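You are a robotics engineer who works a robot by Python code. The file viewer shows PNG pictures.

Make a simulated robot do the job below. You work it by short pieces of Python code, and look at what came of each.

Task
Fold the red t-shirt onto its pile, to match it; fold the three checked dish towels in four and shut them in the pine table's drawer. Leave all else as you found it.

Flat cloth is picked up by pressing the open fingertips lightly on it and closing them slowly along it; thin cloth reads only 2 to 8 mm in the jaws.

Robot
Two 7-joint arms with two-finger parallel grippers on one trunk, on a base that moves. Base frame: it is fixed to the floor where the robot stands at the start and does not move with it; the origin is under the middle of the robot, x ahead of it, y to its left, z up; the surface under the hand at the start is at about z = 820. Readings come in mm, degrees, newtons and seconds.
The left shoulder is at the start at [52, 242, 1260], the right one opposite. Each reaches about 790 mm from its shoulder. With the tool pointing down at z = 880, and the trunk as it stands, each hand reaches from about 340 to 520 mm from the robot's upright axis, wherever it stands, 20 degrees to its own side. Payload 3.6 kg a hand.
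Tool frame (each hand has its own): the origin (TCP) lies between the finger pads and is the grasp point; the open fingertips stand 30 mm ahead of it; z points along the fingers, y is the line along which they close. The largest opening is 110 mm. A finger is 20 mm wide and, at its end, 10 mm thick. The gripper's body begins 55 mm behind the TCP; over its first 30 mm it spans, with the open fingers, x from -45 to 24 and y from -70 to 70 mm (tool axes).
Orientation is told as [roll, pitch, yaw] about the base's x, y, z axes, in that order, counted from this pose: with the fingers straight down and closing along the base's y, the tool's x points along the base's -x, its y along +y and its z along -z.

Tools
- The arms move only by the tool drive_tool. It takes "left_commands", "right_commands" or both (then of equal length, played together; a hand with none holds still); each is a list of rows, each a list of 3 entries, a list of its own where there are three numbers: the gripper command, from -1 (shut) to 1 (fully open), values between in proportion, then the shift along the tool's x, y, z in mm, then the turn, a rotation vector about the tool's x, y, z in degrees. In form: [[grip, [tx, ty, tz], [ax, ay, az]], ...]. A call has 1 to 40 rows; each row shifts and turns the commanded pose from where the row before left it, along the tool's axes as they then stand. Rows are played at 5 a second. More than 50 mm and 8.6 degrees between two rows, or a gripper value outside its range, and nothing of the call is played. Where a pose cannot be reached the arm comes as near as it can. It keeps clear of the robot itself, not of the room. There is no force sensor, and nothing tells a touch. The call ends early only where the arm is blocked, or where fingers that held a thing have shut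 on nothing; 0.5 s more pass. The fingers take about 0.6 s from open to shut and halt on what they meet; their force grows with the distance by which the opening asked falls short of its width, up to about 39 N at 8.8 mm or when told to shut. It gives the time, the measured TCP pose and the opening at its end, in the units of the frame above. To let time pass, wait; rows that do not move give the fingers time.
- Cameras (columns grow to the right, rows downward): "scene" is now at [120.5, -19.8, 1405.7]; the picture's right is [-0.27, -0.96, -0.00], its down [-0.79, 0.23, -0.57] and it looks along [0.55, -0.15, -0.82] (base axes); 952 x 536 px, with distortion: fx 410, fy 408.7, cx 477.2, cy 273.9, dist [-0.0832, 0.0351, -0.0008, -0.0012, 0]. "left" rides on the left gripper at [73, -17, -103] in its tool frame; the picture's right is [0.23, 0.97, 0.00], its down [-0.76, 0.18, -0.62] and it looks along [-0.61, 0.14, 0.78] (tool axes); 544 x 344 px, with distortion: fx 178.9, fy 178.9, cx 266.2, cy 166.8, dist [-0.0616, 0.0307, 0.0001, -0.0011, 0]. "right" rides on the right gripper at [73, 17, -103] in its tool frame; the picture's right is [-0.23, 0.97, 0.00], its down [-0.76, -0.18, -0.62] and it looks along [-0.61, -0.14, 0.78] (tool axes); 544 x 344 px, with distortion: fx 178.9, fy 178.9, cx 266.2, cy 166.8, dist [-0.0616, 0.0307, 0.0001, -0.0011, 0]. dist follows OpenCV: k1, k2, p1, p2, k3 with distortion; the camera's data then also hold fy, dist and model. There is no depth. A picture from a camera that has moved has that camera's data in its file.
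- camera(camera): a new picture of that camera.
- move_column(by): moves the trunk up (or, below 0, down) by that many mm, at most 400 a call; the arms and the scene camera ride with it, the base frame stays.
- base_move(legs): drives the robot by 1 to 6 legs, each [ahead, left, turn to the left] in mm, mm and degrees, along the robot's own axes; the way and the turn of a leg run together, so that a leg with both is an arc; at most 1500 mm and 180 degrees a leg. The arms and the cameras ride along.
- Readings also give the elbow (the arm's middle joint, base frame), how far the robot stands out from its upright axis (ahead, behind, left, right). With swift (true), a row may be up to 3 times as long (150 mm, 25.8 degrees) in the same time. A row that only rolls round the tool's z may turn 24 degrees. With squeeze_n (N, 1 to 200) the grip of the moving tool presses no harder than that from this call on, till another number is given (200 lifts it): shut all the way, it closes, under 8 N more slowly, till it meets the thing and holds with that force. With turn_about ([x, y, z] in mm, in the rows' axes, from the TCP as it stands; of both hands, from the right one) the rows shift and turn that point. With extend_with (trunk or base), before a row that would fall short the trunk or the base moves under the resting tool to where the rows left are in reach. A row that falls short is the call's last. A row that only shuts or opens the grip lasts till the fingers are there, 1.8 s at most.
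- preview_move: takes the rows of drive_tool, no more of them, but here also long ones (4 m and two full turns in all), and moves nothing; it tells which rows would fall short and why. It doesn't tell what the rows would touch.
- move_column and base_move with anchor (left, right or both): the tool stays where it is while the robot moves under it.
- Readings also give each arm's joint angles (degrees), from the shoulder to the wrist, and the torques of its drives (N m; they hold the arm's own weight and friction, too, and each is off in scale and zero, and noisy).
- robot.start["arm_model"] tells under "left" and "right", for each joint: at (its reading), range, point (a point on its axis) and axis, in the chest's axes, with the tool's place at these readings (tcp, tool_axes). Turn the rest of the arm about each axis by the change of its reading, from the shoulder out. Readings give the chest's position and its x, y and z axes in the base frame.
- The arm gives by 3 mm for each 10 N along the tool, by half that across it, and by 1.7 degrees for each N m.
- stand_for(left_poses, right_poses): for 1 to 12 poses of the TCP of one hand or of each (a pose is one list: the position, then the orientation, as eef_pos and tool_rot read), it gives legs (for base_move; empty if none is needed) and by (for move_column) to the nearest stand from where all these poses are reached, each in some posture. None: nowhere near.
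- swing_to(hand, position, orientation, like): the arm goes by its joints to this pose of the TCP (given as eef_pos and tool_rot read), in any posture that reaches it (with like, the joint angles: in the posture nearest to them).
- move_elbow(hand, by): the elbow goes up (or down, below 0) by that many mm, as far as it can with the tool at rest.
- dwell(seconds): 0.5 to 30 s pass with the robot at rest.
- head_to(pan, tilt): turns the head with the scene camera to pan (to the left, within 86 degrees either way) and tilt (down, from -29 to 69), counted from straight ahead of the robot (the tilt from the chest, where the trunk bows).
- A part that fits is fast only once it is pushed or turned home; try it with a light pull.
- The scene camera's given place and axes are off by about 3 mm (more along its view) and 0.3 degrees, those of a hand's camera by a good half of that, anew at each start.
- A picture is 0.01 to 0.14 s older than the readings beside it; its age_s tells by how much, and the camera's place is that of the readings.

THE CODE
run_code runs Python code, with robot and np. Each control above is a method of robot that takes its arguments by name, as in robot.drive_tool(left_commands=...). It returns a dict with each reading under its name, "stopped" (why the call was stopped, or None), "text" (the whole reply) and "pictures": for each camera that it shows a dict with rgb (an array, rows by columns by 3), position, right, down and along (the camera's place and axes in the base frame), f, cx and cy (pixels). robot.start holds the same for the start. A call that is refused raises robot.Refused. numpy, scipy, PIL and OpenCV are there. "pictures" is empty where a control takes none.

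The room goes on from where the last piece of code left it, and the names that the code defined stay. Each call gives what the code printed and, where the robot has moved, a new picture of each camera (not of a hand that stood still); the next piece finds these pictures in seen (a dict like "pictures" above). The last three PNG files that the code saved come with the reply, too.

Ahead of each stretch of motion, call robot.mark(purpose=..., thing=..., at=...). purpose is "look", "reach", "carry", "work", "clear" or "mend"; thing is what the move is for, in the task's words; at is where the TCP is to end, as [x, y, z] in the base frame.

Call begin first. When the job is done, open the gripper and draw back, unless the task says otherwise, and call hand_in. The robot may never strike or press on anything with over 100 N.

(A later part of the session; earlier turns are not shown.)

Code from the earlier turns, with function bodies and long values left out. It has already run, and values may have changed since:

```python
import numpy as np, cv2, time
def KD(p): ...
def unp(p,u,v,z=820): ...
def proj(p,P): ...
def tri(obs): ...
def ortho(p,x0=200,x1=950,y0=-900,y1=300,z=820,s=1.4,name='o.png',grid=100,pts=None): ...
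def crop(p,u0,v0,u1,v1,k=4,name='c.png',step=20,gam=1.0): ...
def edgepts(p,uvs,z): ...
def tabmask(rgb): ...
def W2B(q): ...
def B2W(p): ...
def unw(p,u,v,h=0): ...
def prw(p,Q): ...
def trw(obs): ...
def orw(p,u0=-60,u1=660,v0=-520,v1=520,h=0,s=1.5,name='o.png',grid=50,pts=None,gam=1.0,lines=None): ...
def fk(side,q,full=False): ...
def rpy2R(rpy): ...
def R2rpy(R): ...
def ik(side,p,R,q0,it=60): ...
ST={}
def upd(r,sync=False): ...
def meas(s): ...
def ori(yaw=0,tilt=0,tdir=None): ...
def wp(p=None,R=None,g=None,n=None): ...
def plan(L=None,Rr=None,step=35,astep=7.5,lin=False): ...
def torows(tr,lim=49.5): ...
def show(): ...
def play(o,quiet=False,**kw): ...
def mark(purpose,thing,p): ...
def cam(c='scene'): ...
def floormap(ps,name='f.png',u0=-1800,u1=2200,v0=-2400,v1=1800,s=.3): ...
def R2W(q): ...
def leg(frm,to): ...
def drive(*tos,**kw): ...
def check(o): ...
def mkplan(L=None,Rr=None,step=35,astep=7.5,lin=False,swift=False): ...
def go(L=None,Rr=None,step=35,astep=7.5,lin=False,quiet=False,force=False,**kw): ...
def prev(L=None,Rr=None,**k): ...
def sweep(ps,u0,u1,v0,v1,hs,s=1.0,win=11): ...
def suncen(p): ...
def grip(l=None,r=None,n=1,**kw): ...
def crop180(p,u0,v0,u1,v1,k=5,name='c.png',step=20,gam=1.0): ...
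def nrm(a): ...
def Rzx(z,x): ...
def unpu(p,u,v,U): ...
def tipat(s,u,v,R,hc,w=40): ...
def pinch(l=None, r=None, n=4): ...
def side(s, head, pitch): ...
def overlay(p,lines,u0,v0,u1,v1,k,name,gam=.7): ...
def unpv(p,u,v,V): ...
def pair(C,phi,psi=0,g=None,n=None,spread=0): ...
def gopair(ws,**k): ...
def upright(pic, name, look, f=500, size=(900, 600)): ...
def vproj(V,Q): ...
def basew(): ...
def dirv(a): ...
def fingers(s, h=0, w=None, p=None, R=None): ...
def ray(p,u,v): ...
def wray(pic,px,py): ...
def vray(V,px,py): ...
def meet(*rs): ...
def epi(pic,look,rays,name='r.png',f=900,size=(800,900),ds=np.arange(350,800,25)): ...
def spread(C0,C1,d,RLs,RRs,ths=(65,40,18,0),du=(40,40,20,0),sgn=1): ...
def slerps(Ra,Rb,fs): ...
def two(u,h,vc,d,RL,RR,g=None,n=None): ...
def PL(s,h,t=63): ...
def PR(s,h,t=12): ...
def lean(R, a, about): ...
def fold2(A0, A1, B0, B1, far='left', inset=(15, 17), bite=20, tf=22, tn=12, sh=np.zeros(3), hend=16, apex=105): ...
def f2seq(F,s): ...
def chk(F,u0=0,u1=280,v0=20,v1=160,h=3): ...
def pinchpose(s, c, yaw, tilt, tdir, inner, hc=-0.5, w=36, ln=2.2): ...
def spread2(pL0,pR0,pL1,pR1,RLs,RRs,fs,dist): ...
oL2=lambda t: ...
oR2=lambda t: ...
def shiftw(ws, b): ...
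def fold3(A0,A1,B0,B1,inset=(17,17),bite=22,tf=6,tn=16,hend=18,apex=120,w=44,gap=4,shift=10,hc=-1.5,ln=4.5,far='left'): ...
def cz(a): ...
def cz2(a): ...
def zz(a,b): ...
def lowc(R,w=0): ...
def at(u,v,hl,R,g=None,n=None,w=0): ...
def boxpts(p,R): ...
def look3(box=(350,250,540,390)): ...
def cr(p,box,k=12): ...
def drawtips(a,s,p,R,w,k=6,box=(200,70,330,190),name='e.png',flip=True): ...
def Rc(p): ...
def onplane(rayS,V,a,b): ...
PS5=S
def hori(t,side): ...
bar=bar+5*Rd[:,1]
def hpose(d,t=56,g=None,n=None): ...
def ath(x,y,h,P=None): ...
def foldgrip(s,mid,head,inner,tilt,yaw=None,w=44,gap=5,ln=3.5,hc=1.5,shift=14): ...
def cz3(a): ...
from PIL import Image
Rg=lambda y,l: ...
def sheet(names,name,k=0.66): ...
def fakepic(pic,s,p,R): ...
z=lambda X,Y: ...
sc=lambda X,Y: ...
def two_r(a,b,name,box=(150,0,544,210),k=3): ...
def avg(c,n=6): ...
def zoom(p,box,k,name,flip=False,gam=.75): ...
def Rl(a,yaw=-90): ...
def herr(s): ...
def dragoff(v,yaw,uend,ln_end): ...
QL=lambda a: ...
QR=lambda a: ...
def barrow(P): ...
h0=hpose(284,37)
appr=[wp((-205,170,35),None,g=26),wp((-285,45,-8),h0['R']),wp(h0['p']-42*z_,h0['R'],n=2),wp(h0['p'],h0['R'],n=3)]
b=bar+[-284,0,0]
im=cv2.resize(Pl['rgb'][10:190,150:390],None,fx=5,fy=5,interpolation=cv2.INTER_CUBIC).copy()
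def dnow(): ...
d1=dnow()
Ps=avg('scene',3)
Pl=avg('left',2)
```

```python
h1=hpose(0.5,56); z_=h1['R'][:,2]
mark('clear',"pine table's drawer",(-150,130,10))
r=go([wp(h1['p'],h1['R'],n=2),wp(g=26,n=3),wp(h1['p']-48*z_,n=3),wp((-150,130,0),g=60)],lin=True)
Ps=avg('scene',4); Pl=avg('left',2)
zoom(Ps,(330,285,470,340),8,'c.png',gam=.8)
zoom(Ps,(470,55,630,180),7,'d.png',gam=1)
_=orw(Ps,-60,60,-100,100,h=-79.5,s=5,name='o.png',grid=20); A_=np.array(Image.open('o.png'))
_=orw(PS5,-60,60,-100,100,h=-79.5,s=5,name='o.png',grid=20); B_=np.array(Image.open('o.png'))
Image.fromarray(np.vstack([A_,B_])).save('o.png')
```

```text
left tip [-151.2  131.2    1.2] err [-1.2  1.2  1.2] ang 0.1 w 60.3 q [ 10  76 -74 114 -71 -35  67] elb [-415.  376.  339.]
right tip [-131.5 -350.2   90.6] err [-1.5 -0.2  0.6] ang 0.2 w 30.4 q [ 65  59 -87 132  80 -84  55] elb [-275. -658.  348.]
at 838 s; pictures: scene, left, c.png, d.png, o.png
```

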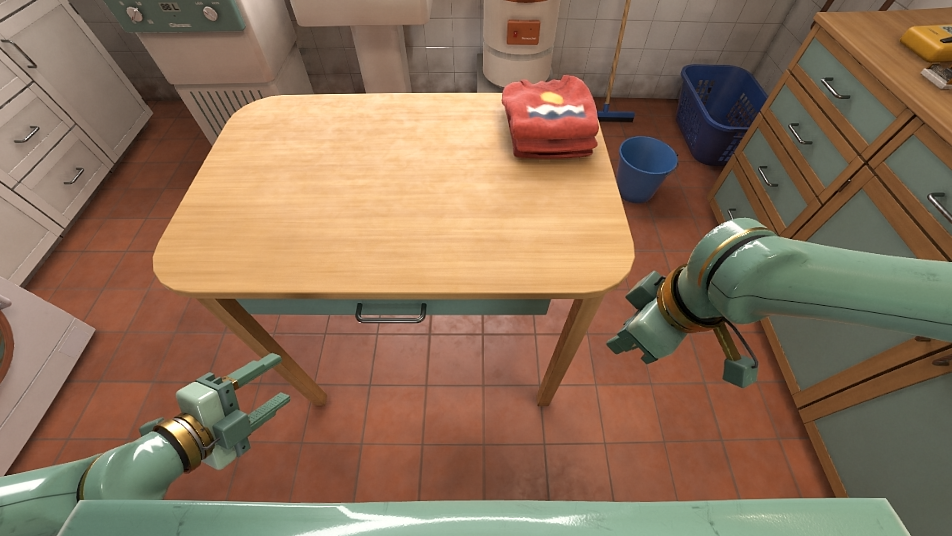

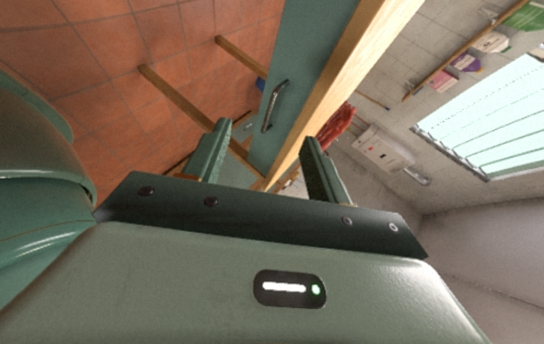

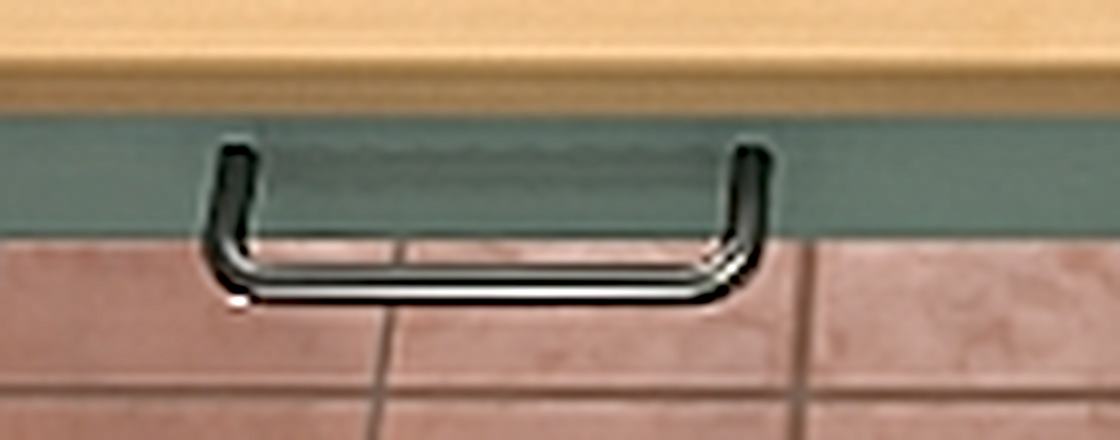

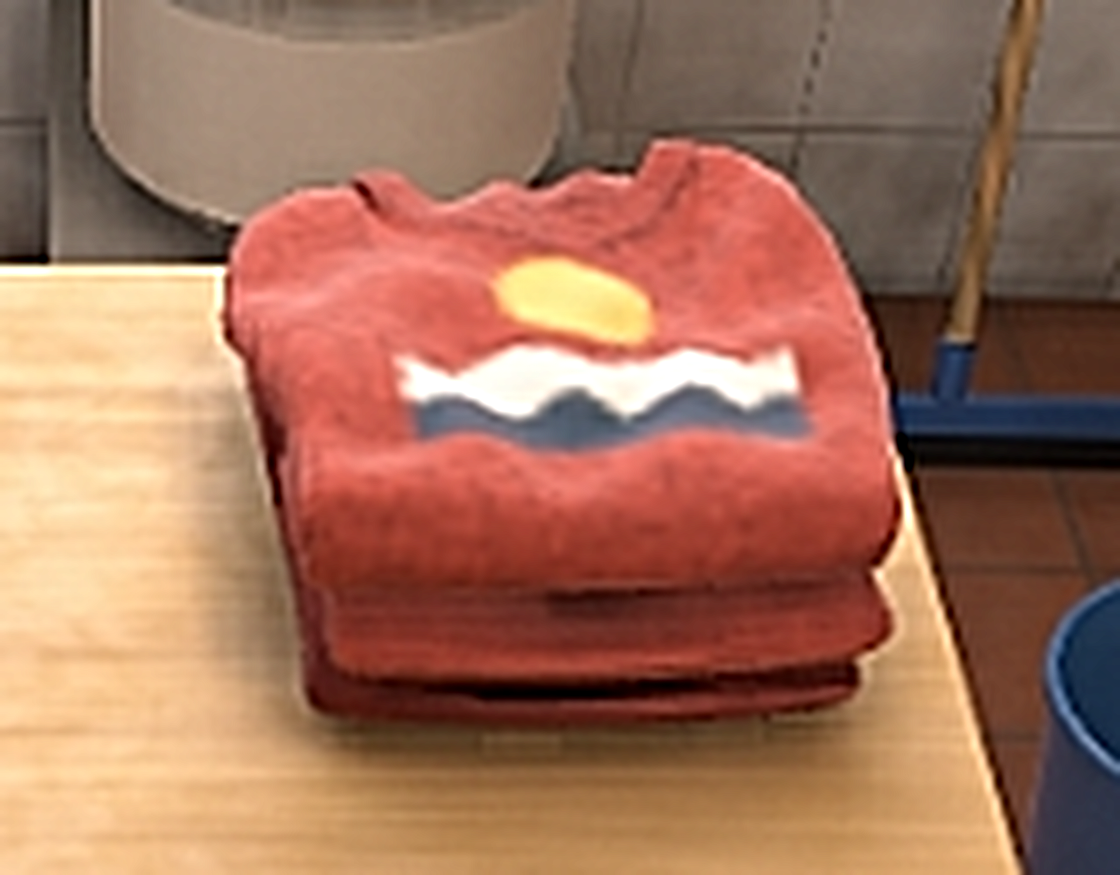

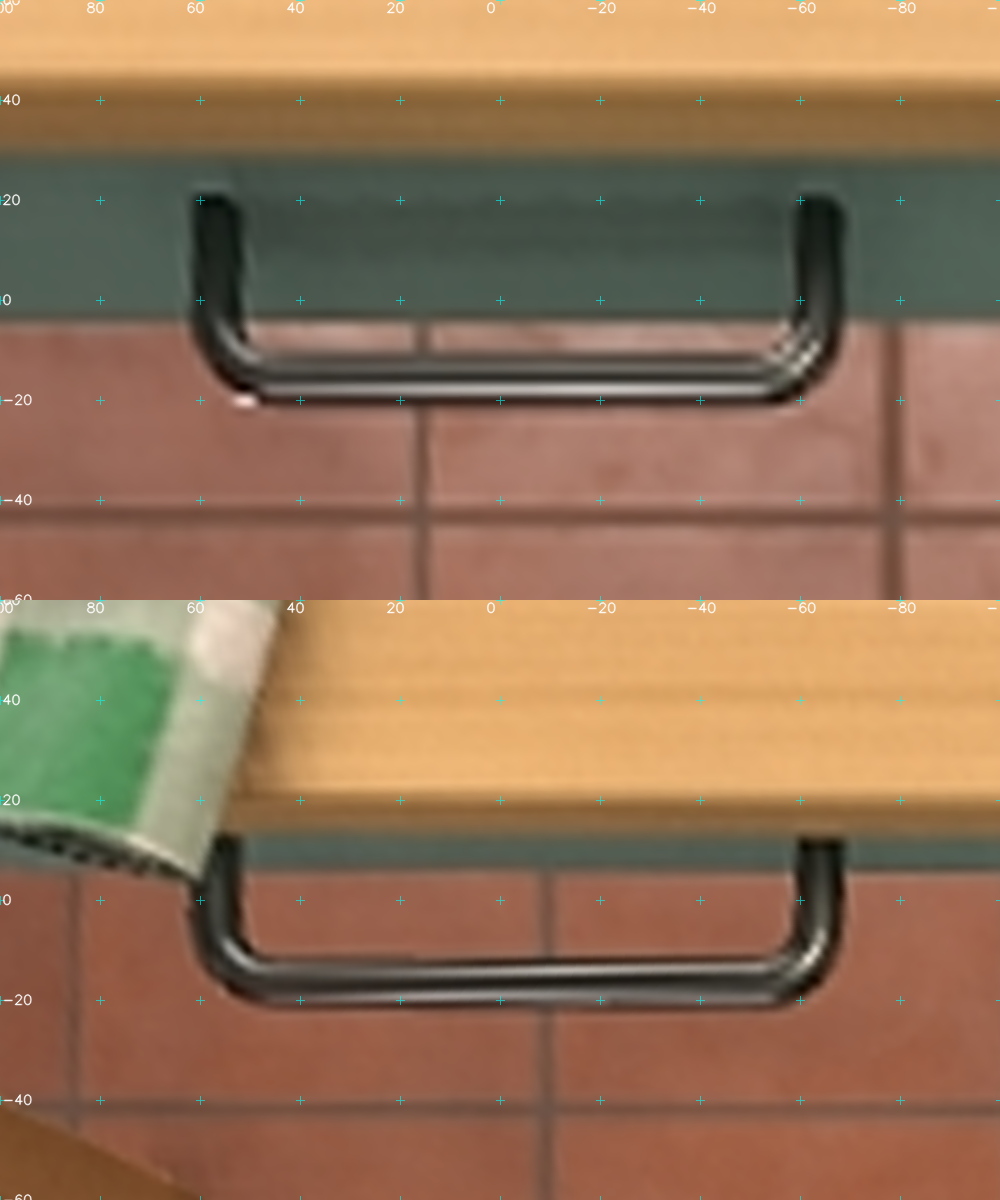

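Request:
hand_in()

```text
Handed in.
```

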